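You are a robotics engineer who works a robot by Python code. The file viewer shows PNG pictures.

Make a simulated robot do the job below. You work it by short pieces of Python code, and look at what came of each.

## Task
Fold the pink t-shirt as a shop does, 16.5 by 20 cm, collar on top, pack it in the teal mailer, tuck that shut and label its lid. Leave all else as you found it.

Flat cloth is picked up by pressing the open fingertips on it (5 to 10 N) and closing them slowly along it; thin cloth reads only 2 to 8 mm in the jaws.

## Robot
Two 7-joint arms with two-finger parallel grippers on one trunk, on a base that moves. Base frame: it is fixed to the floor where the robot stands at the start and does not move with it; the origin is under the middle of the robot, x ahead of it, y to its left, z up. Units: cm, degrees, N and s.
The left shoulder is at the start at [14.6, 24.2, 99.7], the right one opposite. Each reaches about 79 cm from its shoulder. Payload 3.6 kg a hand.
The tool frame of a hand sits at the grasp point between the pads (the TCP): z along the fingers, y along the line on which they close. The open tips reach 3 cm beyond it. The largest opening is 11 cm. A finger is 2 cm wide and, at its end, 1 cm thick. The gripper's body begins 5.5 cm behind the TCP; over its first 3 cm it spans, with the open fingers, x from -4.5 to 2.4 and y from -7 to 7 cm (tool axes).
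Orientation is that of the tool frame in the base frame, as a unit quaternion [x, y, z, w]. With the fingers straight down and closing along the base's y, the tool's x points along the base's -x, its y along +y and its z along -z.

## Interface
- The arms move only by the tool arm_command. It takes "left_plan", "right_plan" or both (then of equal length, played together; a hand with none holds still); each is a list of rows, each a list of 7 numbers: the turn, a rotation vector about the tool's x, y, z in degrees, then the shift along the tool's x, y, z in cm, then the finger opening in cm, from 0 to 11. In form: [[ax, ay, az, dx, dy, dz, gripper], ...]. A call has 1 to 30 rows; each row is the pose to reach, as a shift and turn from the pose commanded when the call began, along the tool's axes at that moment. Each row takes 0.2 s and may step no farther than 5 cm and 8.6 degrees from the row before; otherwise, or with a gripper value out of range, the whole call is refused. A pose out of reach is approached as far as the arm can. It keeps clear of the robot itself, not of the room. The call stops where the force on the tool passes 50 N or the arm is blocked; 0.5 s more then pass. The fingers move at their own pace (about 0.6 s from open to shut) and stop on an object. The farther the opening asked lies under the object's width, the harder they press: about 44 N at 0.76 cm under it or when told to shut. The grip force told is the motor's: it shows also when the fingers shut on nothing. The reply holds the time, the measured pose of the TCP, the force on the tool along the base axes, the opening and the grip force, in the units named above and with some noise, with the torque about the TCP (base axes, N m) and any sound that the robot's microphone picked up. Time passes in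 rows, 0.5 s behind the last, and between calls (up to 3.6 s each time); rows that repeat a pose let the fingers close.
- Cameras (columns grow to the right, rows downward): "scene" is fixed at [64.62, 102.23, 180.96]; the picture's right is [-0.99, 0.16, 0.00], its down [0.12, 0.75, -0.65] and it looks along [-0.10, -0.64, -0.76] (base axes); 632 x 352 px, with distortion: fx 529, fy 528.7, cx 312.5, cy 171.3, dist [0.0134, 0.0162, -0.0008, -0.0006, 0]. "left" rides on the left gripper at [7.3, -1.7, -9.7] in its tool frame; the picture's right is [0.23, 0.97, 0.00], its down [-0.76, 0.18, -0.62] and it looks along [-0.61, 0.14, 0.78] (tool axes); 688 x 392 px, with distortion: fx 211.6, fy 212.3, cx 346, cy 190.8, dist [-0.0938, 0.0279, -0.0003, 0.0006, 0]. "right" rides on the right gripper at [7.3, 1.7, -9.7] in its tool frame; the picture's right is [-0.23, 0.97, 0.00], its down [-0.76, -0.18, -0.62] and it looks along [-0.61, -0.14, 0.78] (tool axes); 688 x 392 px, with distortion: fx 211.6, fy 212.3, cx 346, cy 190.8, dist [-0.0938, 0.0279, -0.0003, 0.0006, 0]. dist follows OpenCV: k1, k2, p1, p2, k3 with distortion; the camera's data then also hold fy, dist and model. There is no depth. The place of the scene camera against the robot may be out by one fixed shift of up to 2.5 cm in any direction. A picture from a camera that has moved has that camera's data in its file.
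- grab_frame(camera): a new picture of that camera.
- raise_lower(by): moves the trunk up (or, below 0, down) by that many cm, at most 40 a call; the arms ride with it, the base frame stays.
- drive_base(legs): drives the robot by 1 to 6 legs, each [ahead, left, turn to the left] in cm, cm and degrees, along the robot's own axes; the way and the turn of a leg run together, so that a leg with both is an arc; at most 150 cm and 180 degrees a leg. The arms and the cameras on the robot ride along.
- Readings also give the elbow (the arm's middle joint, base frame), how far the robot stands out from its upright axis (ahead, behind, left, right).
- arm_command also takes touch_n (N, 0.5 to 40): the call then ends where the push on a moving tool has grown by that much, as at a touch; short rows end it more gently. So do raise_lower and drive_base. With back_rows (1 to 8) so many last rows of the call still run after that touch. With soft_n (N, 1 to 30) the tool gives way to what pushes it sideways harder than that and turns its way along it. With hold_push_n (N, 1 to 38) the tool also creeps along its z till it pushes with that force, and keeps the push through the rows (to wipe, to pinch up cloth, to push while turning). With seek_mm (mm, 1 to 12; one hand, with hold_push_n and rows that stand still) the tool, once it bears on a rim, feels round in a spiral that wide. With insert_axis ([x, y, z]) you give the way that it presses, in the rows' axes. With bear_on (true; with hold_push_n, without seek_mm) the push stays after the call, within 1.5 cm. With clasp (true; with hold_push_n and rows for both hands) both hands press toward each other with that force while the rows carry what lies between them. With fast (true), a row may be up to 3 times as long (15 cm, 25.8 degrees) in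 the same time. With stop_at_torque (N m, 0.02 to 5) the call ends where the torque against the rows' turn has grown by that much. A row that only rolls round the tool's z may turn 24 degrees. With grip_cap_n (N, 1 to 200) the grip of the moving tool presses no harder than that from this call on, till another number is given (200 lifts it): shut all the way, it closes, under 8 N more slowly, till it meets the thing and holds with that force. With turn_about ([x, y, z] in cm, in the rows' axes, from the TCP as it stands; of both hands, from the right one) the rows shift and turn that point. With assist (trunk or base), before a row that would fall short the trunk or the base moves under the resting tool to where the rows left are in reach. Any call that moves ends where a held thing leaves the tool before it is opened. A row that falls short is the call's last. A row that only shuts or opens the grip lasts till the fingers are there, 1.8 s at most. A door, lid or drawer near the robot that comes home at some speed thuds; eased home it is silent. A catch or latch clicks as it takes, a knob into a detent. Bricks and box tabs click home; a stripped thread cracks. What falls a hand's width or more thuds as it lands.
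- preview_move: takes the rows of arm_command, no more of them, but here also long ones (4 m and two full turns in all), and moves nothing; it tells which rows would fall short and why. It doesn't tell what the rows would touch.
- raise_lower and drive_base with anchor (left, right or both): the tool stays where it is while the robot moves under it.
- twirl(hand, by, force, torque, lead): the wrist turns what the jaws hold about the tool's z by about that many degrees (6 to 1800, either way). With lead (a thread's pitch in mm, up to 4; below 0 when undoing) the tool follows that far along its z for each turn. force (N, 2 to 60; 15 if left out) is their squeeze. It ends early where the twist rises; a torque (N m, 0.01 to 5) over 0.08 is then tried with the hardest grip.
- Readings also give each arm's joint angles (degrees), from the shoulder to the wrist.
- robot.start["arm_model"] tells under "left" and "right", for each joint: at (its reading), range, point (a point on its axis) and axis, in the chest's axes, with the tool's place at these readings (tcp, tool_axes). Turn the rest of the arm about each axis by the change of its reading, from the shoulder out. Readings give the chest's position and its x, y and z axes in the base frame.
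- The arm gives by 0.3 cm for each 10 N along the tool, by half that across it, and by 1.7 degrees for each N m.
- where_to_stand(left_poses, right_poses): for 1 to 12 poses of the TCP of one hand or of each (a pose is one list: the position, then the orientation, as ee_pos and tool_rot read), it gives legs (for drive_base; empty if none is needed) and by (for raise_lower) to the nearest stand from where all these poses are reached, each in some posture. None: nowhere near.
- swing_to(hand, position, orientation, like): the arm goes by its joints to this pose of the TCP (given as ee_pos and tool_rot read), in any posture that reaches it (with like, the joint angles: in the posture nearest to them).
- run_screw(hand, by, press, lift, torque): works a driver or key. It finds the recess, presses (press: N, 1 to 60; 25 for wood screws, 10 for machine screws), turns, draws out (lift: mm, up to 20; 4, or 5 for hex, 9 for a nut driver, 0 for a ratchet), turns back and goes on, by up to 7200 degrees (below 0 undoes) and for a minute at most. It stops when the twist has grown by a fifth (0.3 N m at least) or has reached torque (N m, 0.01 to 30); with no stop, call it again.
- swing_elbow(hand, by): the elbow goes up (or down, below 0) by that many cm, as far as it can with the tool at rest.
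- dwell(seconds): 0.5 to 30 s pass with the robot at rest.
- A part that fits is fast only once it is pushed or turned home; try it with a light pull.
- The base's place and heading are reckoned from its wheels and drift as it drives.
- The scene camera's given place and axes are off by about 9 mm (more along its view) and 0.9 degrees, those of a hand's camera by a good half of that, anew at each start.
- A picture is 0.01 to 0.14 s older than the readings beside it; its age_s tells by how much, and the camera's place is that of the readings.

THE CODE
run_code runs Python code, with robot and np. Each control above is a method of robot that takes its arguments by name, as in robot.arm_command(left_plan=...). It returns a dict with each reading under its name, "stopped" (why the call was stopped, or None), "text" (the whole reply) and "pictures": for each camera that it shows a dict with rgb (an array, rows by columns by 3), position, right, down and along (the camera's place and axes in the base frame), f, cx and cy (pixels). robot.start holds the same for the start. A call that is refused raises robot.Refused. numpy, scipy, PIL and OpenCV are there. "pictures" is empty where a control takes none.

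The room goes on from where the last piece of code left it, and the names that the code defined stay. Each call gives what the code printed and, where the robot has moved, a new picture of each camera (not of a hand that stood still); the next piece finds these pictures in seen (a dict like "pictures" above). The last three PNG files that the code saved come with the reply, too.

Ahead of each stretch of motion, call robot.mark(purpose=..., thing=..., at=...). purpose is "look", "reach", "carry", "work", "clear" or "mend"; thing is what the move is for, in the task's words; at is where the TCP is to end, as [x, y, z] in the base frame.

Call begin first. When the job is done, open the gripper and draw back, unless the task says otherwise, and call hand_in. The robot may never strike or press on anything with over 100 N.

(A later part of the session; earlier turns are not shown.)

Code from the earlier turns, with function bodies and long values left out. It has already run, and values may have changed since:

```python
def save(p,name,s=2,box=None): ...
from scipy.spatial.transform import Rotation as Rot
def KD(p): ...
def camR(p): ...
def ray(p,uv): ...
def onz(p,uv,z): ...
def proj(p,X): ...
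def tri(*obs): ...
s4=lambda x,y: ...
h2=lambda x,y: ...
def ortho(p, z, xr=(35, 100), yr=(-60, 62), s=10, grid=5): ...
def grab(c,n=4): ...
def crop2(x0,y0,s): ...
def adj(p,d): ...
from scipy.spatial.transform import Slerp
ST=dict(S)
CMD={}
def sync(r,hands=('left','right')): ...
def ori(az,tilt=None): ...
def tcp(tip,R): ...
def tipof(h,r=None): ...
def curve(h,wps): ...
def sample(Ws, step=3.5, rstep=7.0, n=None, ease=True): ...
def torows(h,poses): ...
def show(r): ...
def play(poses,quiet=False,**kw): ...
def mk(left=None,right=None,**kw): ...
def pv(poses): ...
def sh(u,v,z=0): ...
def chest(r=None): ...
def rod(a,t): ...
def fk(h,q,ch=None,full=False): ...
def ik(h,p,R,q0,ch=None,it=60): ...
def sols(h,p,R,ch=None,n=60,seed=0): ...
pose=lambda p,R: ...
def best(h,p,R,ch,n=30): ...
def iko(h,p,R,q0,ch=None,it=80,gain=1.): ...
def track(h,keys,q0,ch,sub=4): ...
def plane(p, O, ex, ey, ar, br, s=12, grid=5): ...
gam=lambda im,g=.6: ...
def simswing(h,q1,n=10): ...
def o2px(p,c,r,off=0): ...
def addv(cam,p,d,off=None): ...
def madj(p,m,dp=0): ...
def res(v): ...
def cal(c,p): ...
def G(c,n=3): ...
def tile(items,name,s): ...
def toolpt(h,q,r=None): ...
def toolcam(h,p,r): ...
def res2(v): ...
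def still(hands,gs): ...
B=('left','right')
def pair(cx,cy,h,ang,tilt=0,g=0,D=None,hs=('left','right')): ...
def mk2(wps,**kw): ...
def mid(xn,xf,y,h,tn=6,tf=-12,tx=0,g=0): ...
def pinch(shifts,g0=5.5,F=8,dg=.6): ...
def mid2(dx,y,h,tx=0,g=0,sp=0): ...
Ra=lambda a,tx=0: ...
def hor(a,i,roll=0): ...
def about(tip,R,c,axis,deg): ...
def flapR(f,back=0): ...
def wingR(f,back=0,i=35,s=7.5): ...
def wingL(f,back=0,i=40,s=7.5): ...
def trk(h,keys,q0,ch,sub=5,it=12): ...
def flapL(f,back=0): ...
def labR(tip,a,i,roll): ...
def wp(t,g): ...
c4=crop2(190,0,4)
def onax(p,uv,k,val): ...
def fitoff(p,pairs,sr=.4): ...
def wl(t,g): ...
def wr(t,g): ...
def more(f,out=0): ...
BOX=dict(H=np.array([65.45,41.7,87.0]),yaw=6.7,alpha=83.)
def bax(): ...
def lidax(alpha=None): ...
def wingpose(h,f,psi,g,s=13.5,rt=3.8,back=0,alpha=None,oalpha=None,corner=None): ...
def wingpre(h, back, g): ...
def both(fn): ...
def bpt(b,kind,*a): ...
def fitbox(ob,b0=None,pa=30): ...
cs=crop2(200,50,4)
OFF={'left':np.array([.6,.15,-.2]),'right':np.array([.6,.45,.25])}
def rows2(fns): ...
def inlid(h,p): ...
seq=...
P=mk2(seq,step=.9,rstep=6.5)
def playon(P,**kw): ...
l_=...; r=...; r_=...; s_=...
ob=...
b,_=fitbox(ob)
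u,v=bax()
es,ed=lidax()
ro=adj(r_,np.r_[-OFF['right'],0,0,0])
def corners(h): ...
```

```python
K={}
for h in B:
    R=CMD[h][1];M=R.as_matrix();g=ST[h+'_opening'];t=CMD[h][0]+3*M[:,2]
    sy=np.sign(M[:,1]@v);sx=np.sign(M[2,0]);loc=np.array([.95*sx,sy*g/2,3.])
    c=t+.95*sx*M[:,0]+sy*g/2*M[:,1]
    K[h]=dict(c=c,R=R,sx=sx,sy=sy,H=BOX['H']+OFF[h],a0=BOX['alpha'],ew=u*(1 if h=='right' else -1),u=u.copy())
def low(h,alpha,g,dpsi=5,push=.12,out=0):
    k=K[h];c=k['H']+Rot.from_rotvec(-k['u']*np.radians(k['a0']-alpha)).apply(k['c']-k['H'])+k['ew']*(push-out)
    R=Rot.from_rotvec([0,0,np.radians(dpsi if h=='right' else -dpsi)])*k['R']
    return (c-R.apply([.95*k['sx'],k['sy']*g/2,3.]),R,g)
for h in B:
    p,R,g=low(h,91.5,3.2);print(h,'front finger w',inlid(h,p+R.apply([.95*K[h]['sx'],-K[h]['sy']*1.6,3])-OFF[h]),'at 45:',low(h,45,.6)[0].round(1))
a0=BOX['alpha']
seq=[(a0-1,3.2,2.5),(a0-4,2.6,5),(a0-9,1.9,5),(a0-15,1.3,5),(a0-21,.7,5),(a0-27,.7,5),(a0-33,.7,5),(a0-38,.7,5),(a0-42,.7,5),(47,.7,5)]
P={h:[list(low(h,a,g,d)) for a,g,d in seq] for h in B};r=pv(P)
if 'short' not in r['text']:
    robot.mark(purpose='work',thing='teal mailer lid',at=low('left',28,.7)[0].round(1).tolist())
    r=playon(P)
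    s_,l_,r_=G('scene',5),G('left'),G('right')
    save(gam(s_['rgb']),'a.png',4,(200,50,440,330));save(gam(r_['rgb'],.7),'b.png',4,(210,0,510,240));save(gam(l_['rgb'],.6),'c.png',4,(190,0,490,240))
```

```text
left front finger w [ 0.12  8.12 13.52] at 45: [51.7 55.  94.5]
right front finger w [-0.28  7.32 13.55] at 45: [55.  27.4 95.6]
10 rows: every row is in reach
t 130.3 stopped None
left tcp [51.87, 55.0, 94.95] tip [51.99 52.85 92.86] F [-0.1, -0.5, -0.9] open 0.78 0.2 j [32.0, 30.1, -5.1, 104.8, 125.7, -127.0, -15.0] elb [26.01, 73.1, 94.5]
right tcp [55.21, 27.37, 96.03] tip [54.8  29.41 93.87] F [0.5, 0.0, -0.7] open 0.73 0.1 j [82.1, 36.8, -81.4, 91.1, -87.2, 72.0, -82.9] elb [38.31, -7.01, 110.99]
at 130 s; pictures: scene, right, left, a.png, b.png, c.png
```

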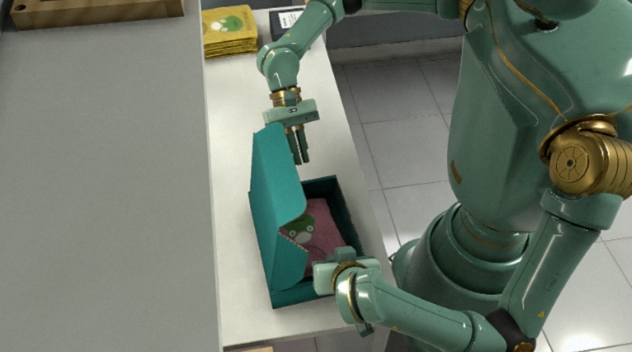

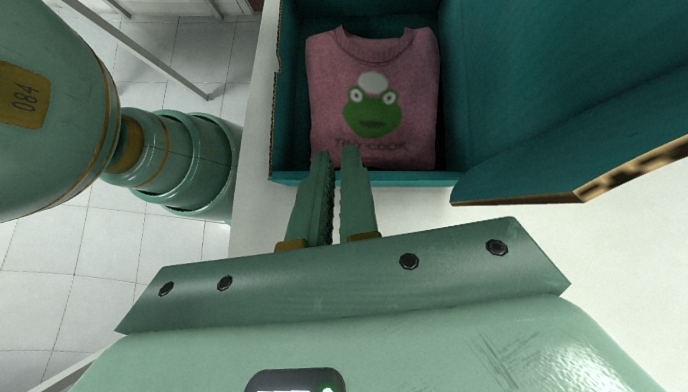

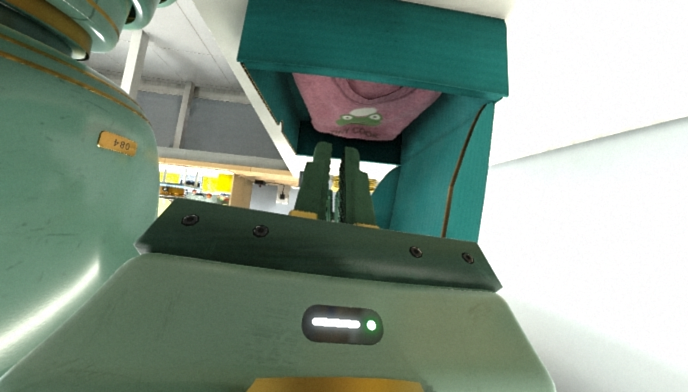

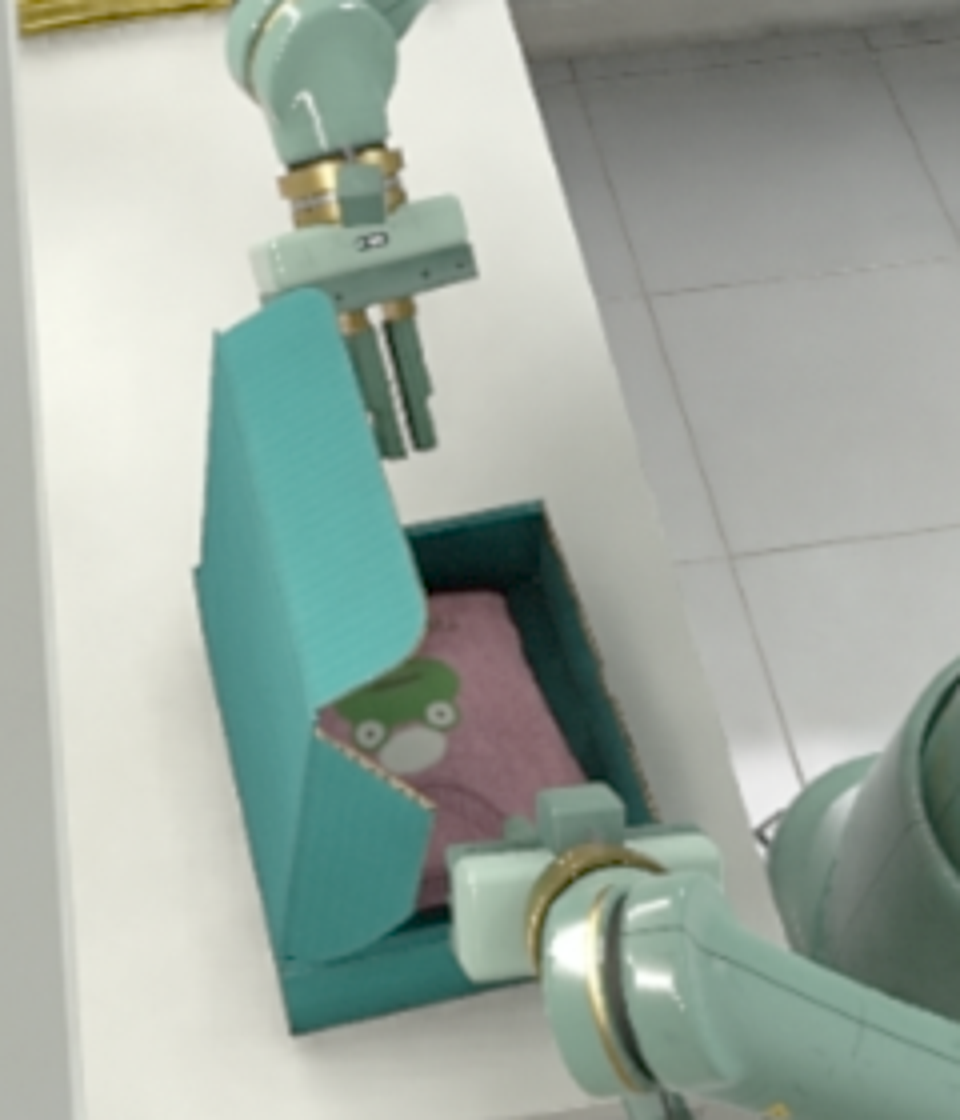

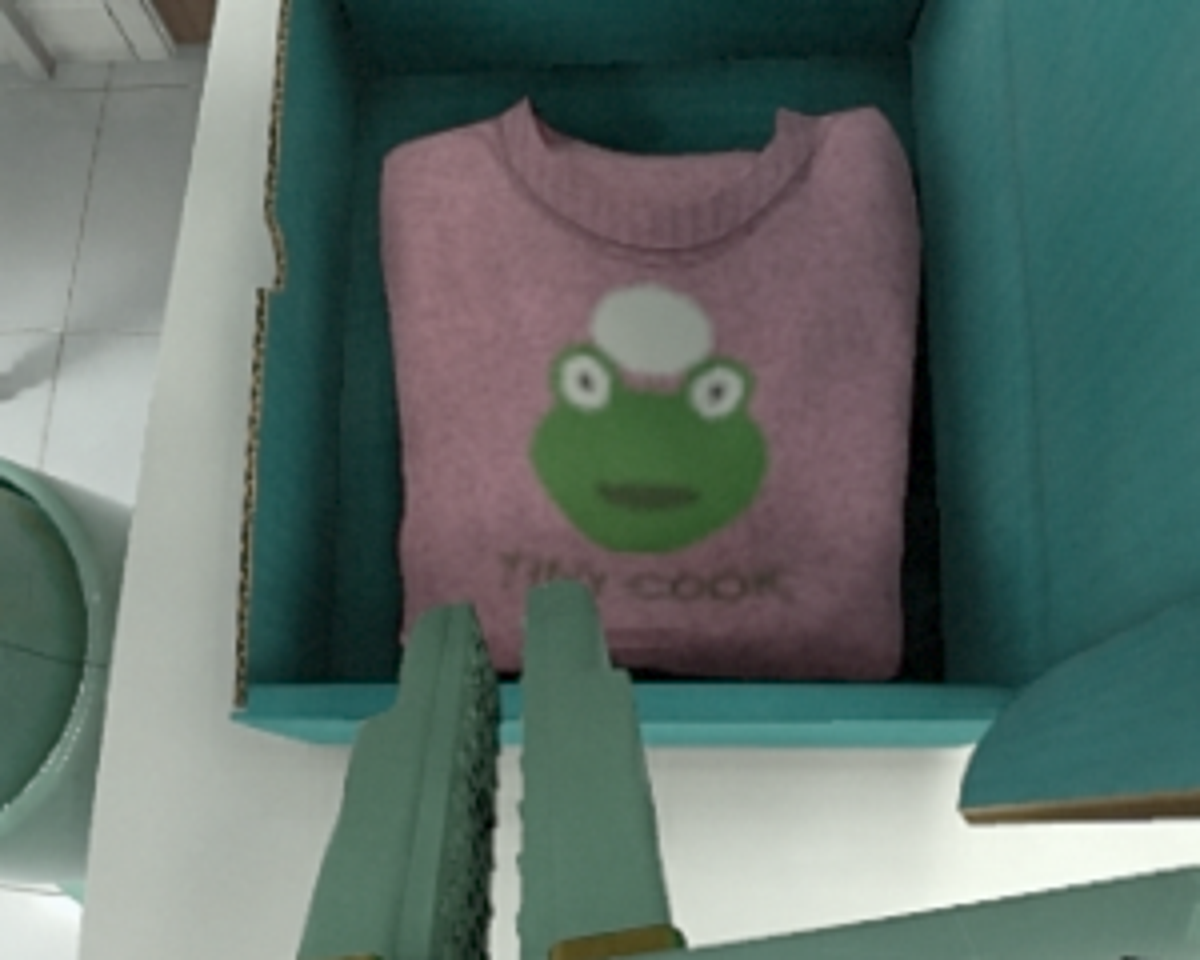

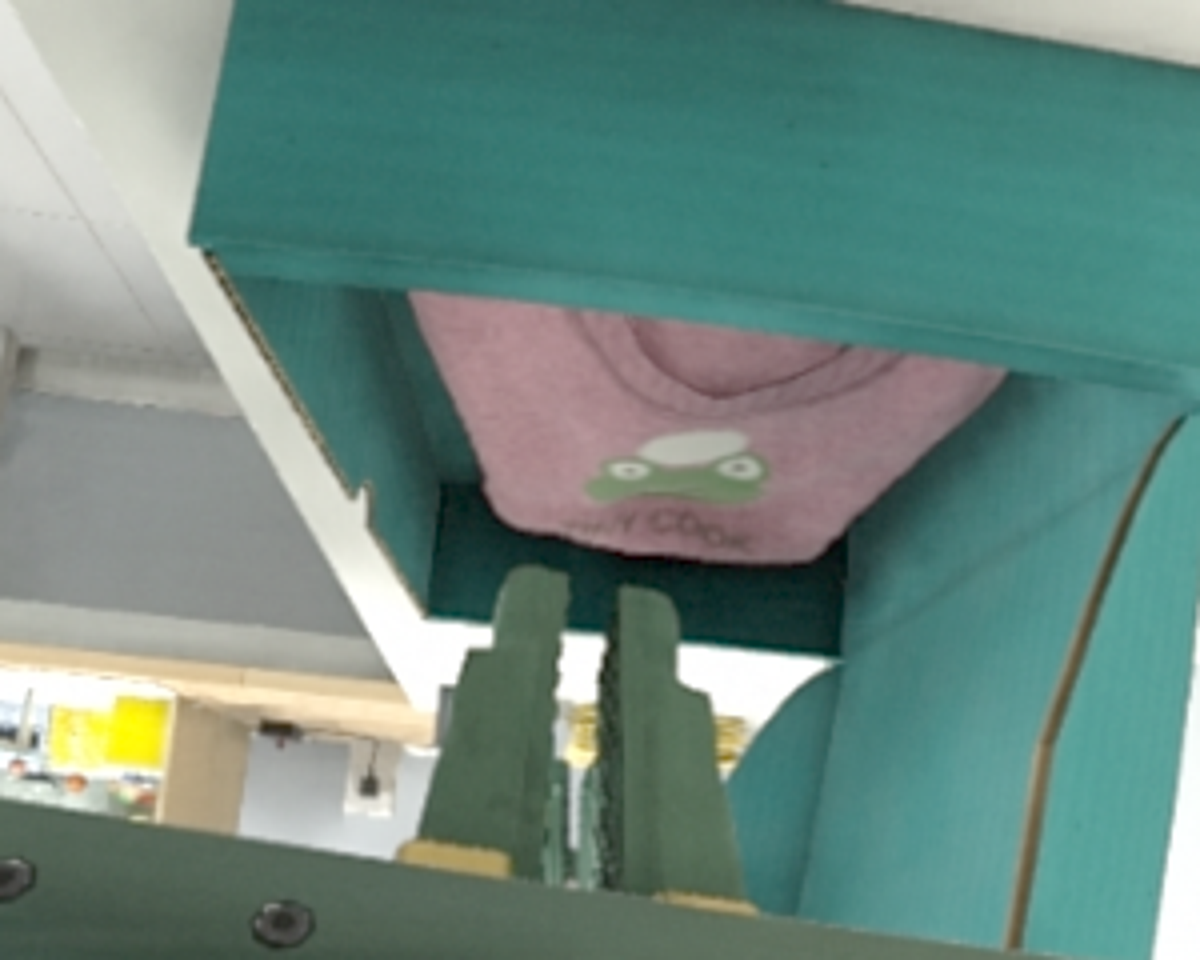

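```python
ob=[('scene',s_,('b',-19.9,-12.6,86.9),cs(542,500)),('scene',s_,('b',.15,12.6,79.95),cs(293,1035)),('scene',s_,('b',.15,-12.6,86.9),cs(195,569)),
('scene',s_,('l',-11.25,19.4),cs(222,335)),('scene',s_,('l',11.25,19.4),cs(318,710)),
('left',l_,('b',-19.9,12.6,86.9),c4(190,244)),('left',l_,('b',-19.9,-12.6,86.9),c4(425,618)),('left',l_,('b',0,-12.6,86.9),c4(838,660)),
('right',r_,('b',-19.9,-12.6,86.9),crop2(210,0,4)(231,718))]
b,of=fitbox(ob)
BOX.update(H=np.array([b[0],b[1],87.]),yaw=b[2],alpha=b[3]);u,v=bax();es,ed=lidax()
ro=adj(r_,np.r_[-OFF['right'],0,0,0])
print('left wing',inlid('left',onz(s_,cs(432,805),103.1)),'right wing',inlid('right',onz(ro,(579,195),103.1)))
def Lpose(h,f,alpha=None,g=4.2,r=3.6,s=15.3,psi=-25,inc=35,out=0,behind=0):
    u,v=bax();es,ed=lidax(alpha);ew=u*(1 if h=='right' else -1);C=BOX['H']-11.6*ew
    F,Ps,i=np.radians([f,psi,inc])
    wd=-np.cos(F)*ew+np.sin(F)*ed;wn=-np.sin(F)*ew-np.cos(F)*ed
    b=-np.cos(Ps)*ew+np.sin(Ps)*ed;n=-np.sin(Ps)*ew-np.cos(Ps)*ed
    z=-b*np.cos(i)-es*np.sin(i);up=-b*np.sin(i)+es*np.cos(i);x=up if h=='right' else -up
    R=Rot.from_matrix(np.stack([x,np.cross(z,x),z],1))
    tip=C+r*wd+.15*wn+s*es-.95*up+n*g/2-out*ew-behind*ed
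    return (tcp(tip,R)+OFF[h],R,g)
def goL(h,inc):
    ew=u*(1 if h=='right' else -1);p0,R0_,_=CMD[h];t=Lpose(h,52,out=2.2,behind=.4,g=4.6,r=3.9,inc=inc);sl=Slerp([0,1],Rot.concatenate([R0_,t[1]]))
    return [(p0-5*ew+[1,0,2],sl(.25),2.2),(t[0]-2.5*ew+2.5*ed,sl(.75),4.2),t]
for inc in(35,42):
    pre={h:goL(h,inc) for h in B}
    rest={h:[Lpose(h,52,r=3.9,inc=inc),Lpose(h,75,r=3.7,inc=inc)]+[Lpose(h,97,a,inc=inc) for a in(78,60,40,22)] for h in B}
    r=pv(mk(left=pre['left']+rest['left'],right=pre['right']+rest['right']))
print([w[0].round(1) for w in pre['left']],[w[0].round(1) for w in pre['right']])
```

```text
box [65.24 42.28  5.23 82.23] res [0.5, -0.1, 0.2, 0.3, -0.1, -0.3, -0.5, -0.7, 0.4, 0.6, 0.4, 0.0, -0.7, -0.2, 0.2, 0.0, 0.2, 0.1]
left told-real [ 0.08  0.34 -0.03] [ 0.07 -0.17 -0.01]
right told-real [0.28 0.51 0.4 ] [-0.04 -0.19 -0.  ]
left wing [-3.33  4.29 16.83] right wing [-3.48  4.48 16.86]
18 rows: every row is in reach
18 rows: every row is in reach
[array([52.4, 60. , 96.9]), array([ 60. ,  62.4, 103. ]), array([ 62.7,  60.2, 103.3])] [array([56.6, 22.5, 98. ]), array([ 63.7,  22. , 103.5]), array([ 65.9,  24.7, 103.8])]
at 130 s; pictures: scene
```

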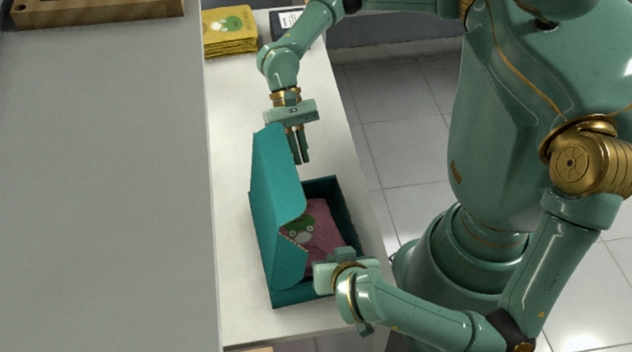

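```python
OFF={'left':np.array([.45,.25,-.1]),'right':np.array([.5,.5,.3])}
pre={h:goL(h,36) for h in B}
robot.mark(purpose='mend',thing='teal mailer lid wings',at=pre['left'][-1][0].round(1).tolist())
r=play(mk(left=pre['left'],right=pre['right'],step=2.6));sync(r)
s_,l_,r_=G('scene',5),G('left'),G('right')
save(gam(s_['rgb']),'a.png',4,(200,50,440,330));save(gam(r_['rgb'],.7),'b.png',4,(190,0,490,240));save(gam(l_['rgb'],.6),'c.png',4,(190,0,490,240))
```

```text
t 133.3 stopped None
left tcp [62.59, 60.37, 103.12] tip [ 62.02  58.11 101.23] F [-0.1, -0.7, -1.0] open 4.66 0.1 j [72.2, 31.9, -28.8, 53.1, 154.8, -145.7, -34.6] elb [38.1, 73.0, 108.27]
right tcp [66.01, 24.68, 103.5] tip [ 65.03  26.8  101.62] F [0.5, -0.1, -1.0] open 4.68 0.0 j [95.6, 11.7, -87.5, 28.1, -81.7, 117.3, -144.9] elb [43.7, 5.89, 116.58]
at 133 s; pictures: scene, right, left, a.png, b.png, c.png
```

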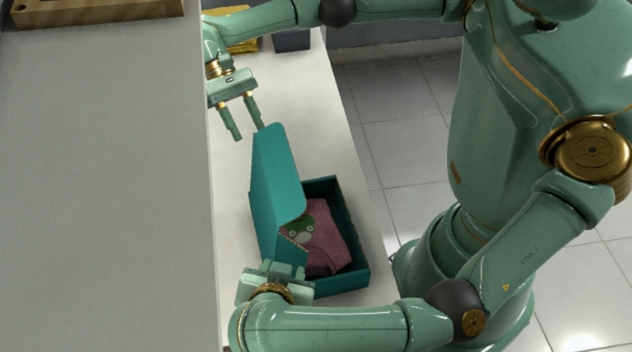

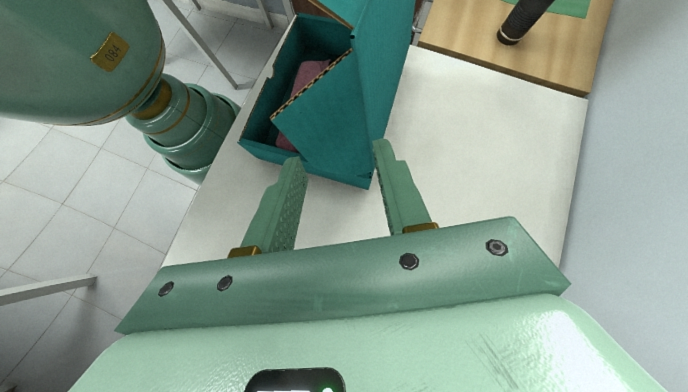

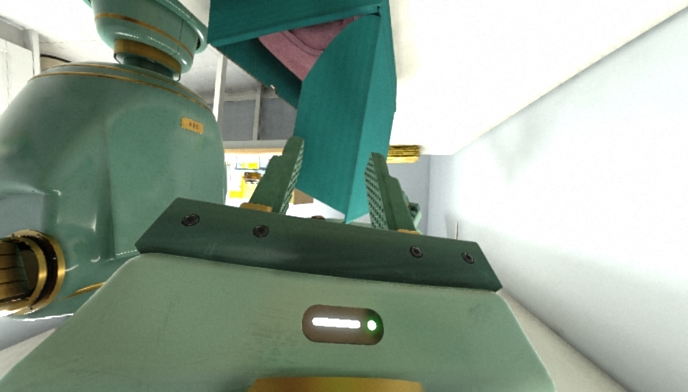

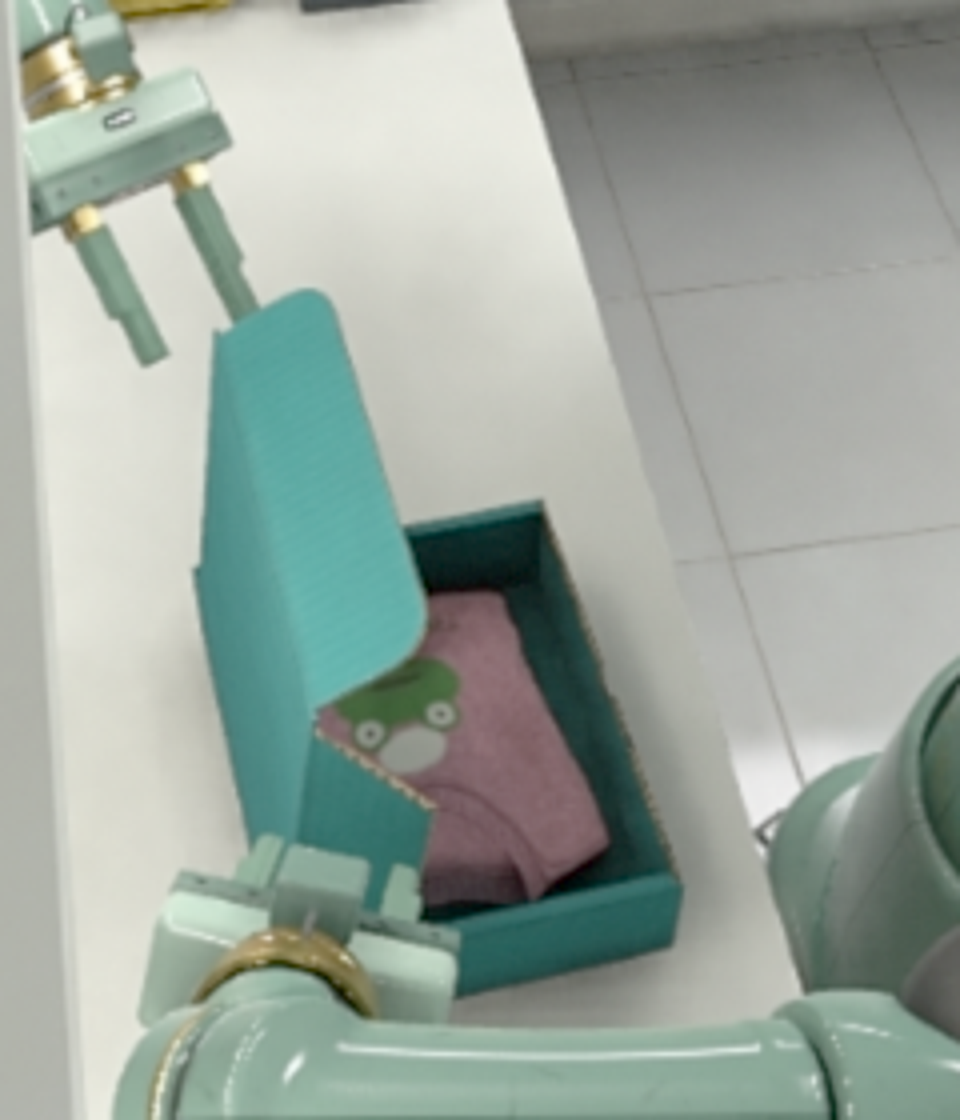

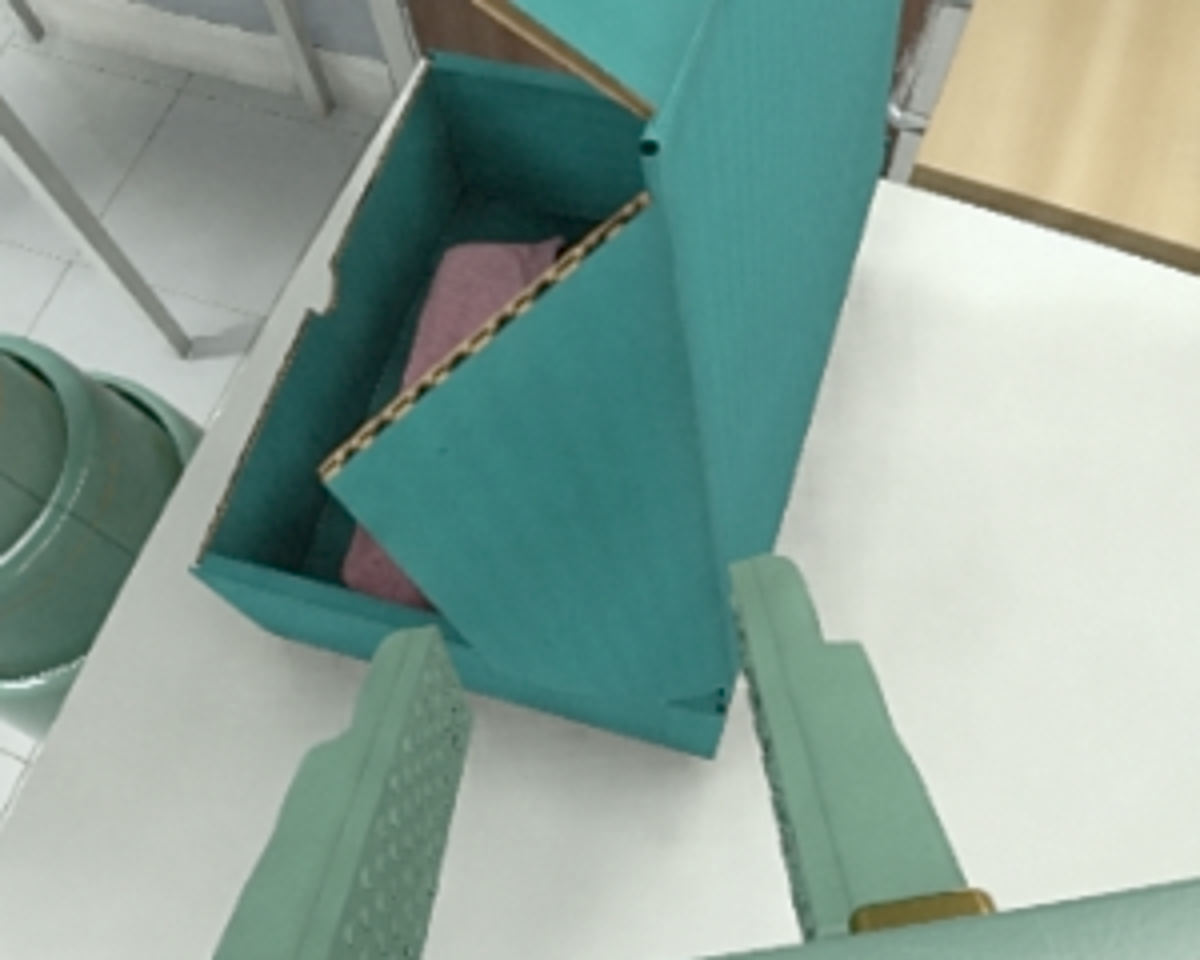

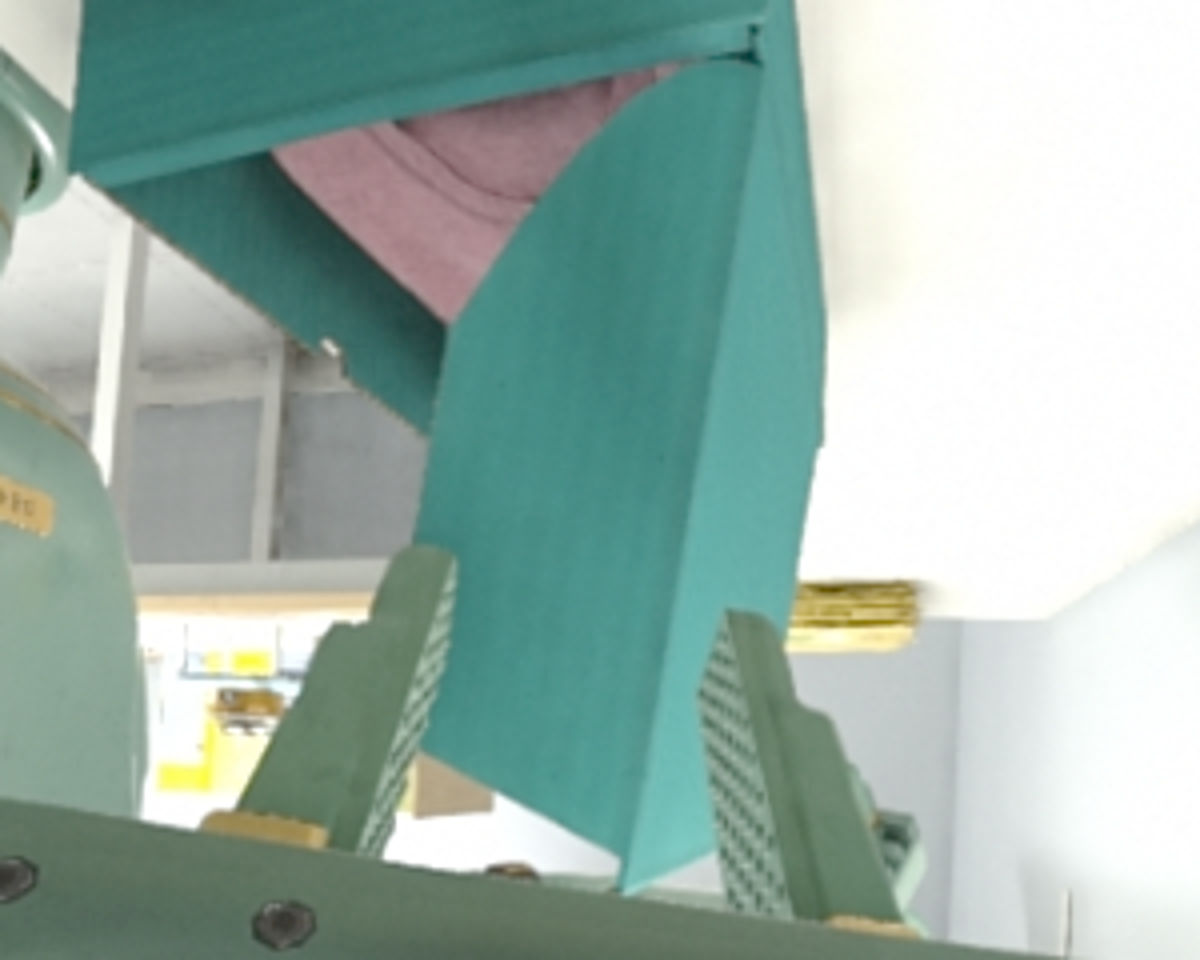

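```python
ob=[('scene',s_,('b',-19.9,-12.6,86.9),cs(542,500)),('scene',s_,('b',.15,-12.6,86.9),cs(195,569)),('scene',s_,('b',-19.9,12.6,79.95),cs(673,946)),
('scene',s_,('l',-11.25,19.4),cs(222,335)),('scene',s_,('l',11.25,19.4),cs(318,710)),('scene',s_,('l',15.0,16.85,4.35),cs(432,805)),
('left',l_,('b',-19.9,12.6,86.9),c4(69,172)),('left',l_,('l',11.6,19.4),c4(622,890)),('left',l_,('b',0,12.6,86.9),c4(762,20)),
('right',r_,('b',-19.9,-12.6,86.9),c4(191,570)),('right',r_,('b',-19.9,12.6,86.9),c4(430,53)),('right',r_,('l',-15.05,16.85,4.4),c4(323,476)),('right',r_,('l',-11.6,18.9),c4(645,198)),('right',r_,('b',.15,-12.6,79.95),c4(716,759))]
b,of=fitbox(ob)
BOX.update(H=np.array([b[0],b[1],87.]),yaw=b[2],alpha=b[3]);u,v=bax();es,ed=lidax()
for h in B: OFF[h]=(OFF[h]+2*of[h])/3
print(OFF)
a0=BOX['alpha']
def LL(f,a,**k): return [Lpose(h,f,a,inc=36,**k) for h in B]
W=[LL(52,a0,out=.5,behind=.3,g=4.5,r=3.7),LL(70,a0,behind=.25,g=4.2,r=3.6),LL(88,a0-1,g=4.2),LL(97,a0-6),LL(97,66),LL(97,56),LL(97,48)]
P=mk2(W,step=1.1,rstep=5);r=pv(P)
if 'short' not in r['text']:
    robot.mark(purpose='work',thing='teal mailer lid',at=Lpose('left',97,22,inc=36)[0].round(1).tolist())
    r=playon(P)
    s_,l_,r_=G('scene',5),G('left'),G('right')
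    save(gam(s_['rgb']),'a.png',4,(200,50,440,330));save(gam(r_['rgb'],.7),'b.png',4,(190,0,490,240));save(gam(l_['rgb'],.6),'c.png',4,(190,0,490,240))
```

```text
box [65.23 42.27  5.23 82.39] res [0.6, -0.2, 0.0, -0.4, -0.5, 0.2, -0.8, -0.8, 0.1, 0.6, 0.4, 0.3, 0.7, -0.1, -0.2, 0.1, -0.4, -0.2, 0.6, 0.2, 0.1, 0.3, -0.2, -0.4, 0.0, -0.0, -0.4, 0.6]
left told-real [0.6  0.56 0.2 ] [-0.03 -0.16  0.26]
right told-real [0.42 0.55 0.41] [-0.66 -0.51 -0.26]
{'left': array([0.55008282, 0.45857967, 0.09874689]), 'right': array([0.44367318, 0.53152953, 0.37525591])}
16 rows: every row is in reach
t 136.6 stopped stopped in row 15 (left hand): the force on the tool passed its limit at 59 N (the readings are from after the stop); the commanded pose is now the measured one
left tcp [54.98, 55.33, 101.91] tip [55.39 53.07 99.98] F [1.0, 0.3, 0.7] open 3.97 0.0 j [41.1, 30.9, -4.5, 103.8, 128.2, -125.4, -44.6] elb [29.41, 73.6, 96.98]
right tcp [57.18, 28.8, 100.48] tip [57.17 31.   98.44] F [0.5, 0.0, -0.6] open 4.09 0.0 j [84.5, 37.4, -78.4, 94.3, -88.7, 65.8, -107.0] elb [38.5, -7.3, 112.19]
at 137 s; hardest force stop 59 N; pictures: scene, right, left, a.png, b.png, c.png
```

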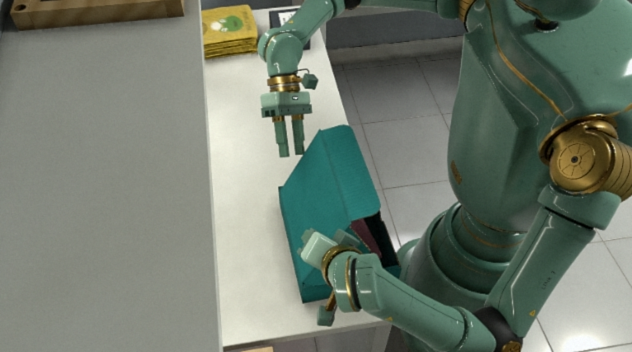

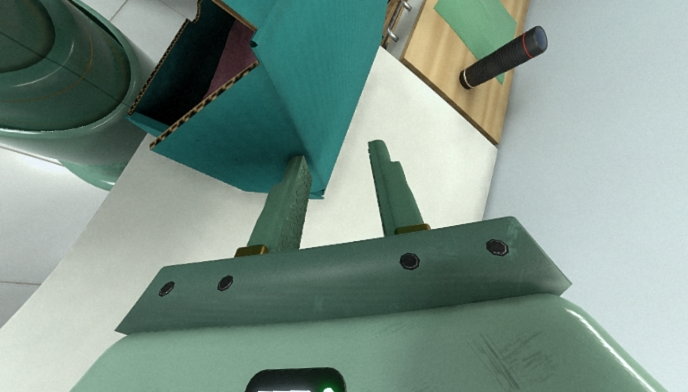

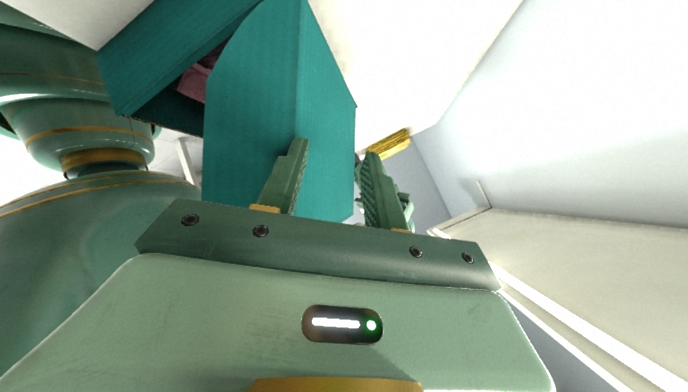

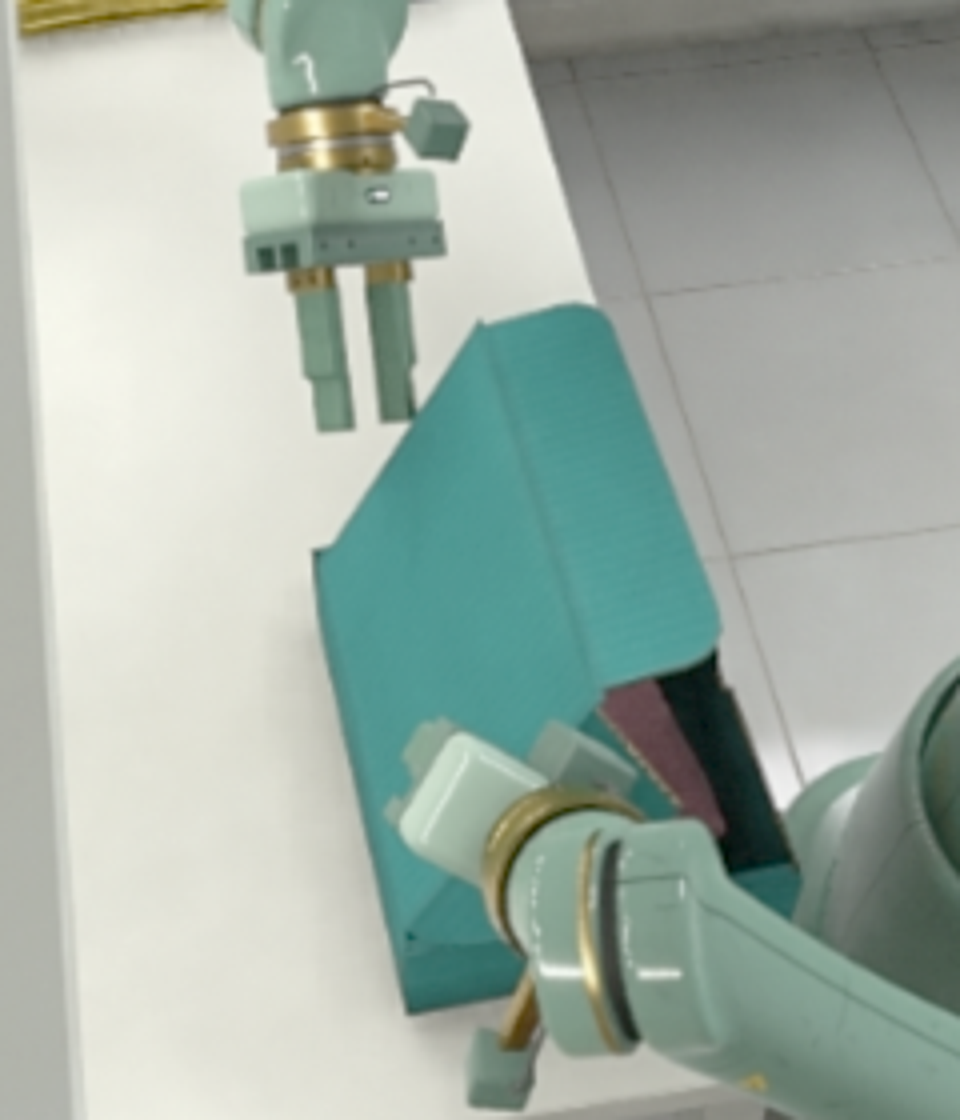

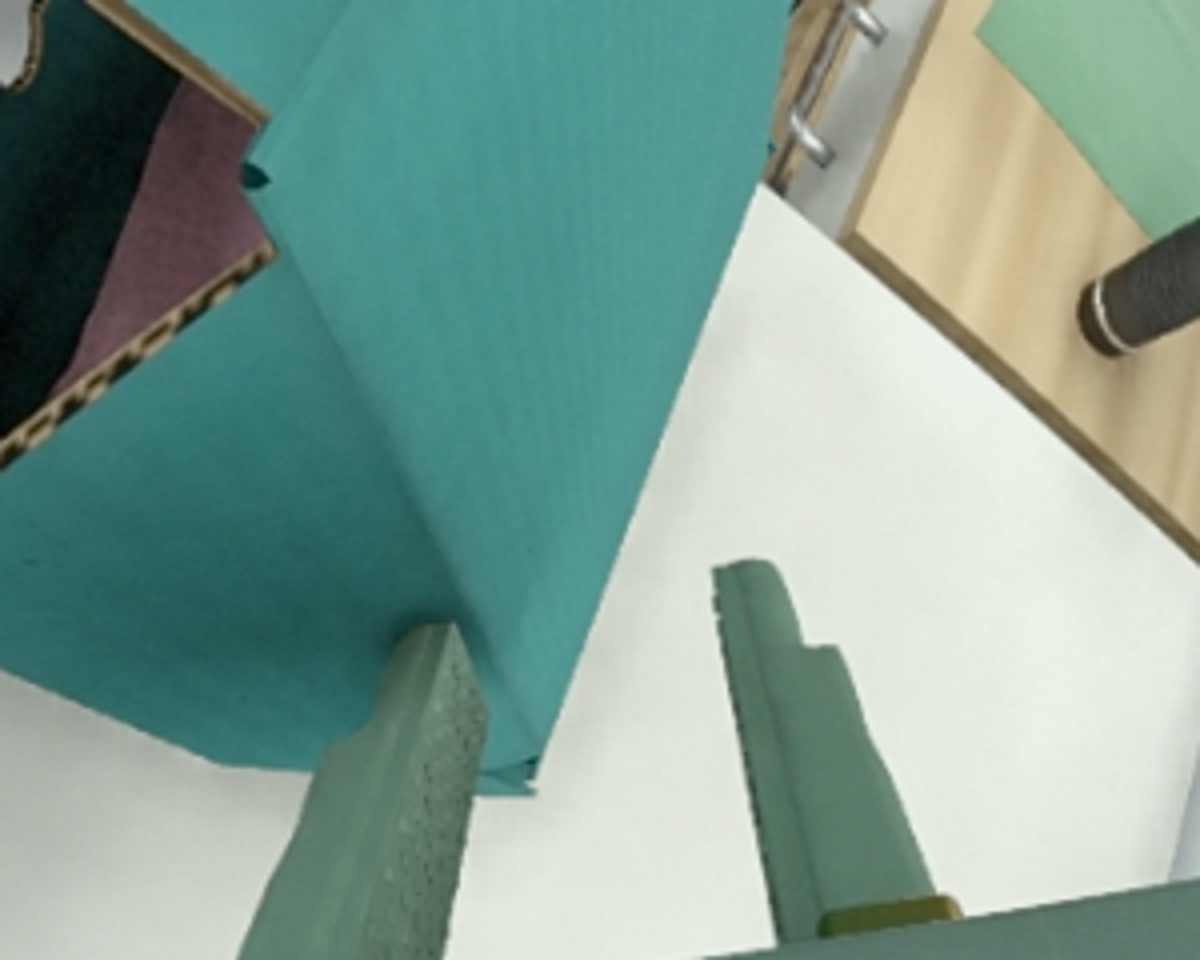

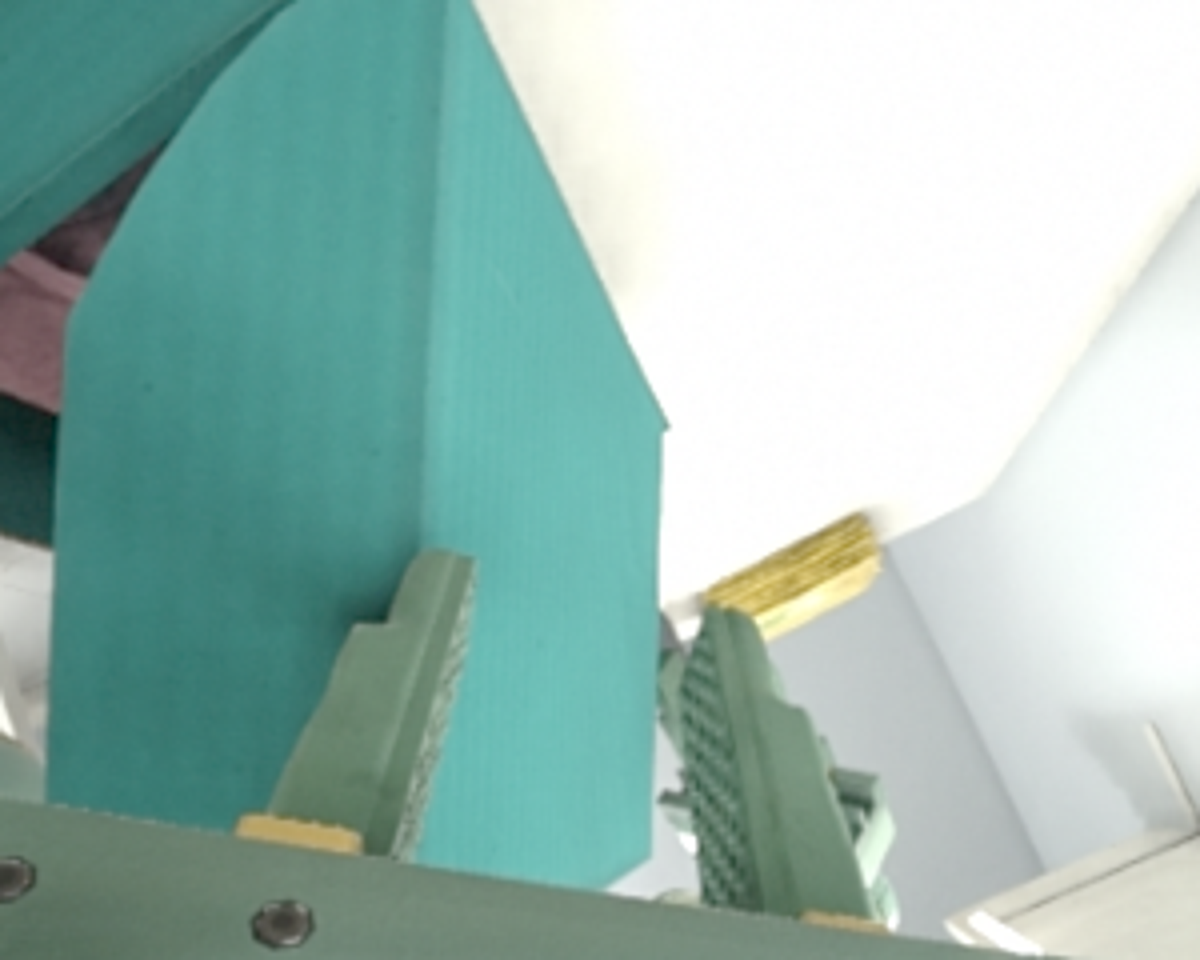

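```python
ob=[('scene',s_,('b',-19.9,12.6,86.9),cs(801,880)),('scene',s_,('b',.15,-12.6,86.9),cs(313,550)),('scene',s_,('b',.15,12.6,79.95),cs(408,1015)),
('scene',s_,('l',-11.25,19.4),cs(487,325)),('scene',s_,('l',11.25,19.4),cs(605,690)),
('left',l_,('b',-19.9,12.6,86.9),(115,113)),('left',l_,('b',.15,-12.6,86.9),c4(669,428)),
('right',r_,('b',-19.9,-12.6,86.9),(127,116)),('right',r_,('l',-11.6,18.9),c4(270,250)),('right',r_,('b',.15,-12.6,79.95),c4(537,795))]
b,of=fitbox(ob,[59,42,5,65])
BOX.update(H=np.array([b[0],b[1],87.]),yaw=b[2],alpha=b[3]);u,v=bax();es,ed=lidax()
for n,pt in(('NR',(-19.9,-12.6,80)),('NL',(-19.9,12.6,80)),('FR',(0,-12.6,80)),('FL',(0,12.6,80))): print(n,bpt(b,'b',*pt).round(1))
for h in B: print(h,corners(h))
save(gam(r_['rgb'],.7),'a.png',2);save(gam(l_['rgb'],.7),'b.png',2);save(gam(s_['rgb'],.7),'c.png',6,(260,110,420,320))
```

```text
box [59.03 42.08  3.27 61.81] res [-0.2, -3.0, 0.3, 0.1, -0.6, 0.3, 0.1, 0.5, 0.1, 1.2, 0.0, -0.1, 0.2, -0.1, 1.9, 1.5, 0.3, -0.9, -5.6, 1.3]
left told-real [0.2  0.43 0.23] [ 0.05 -0.19  0.22]
right told-real [ 1.17 -0.05  1.98] [-2.47  0.07 -0.62]
NR [39.9 28.4 80. ]
NL [38.4 53.5 80. ]
FR [59.8 29.5 80. ]
FL [58.3 54.7 80. ]
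left [[0.64, -0.8, 13.56], [2.08, -4.47, 14.01], [-0.39, -1.38, 12.07], [1.05, -5.06, 12.52]]
right [[-1.27, -1.16, 10.16], [0.57, -4.77, 10.66], [-0.3, -0.46, 11.64], [1.54, -4.07, 12.14]]
at 137 s; pictures: a.png, b.png, c.png
```

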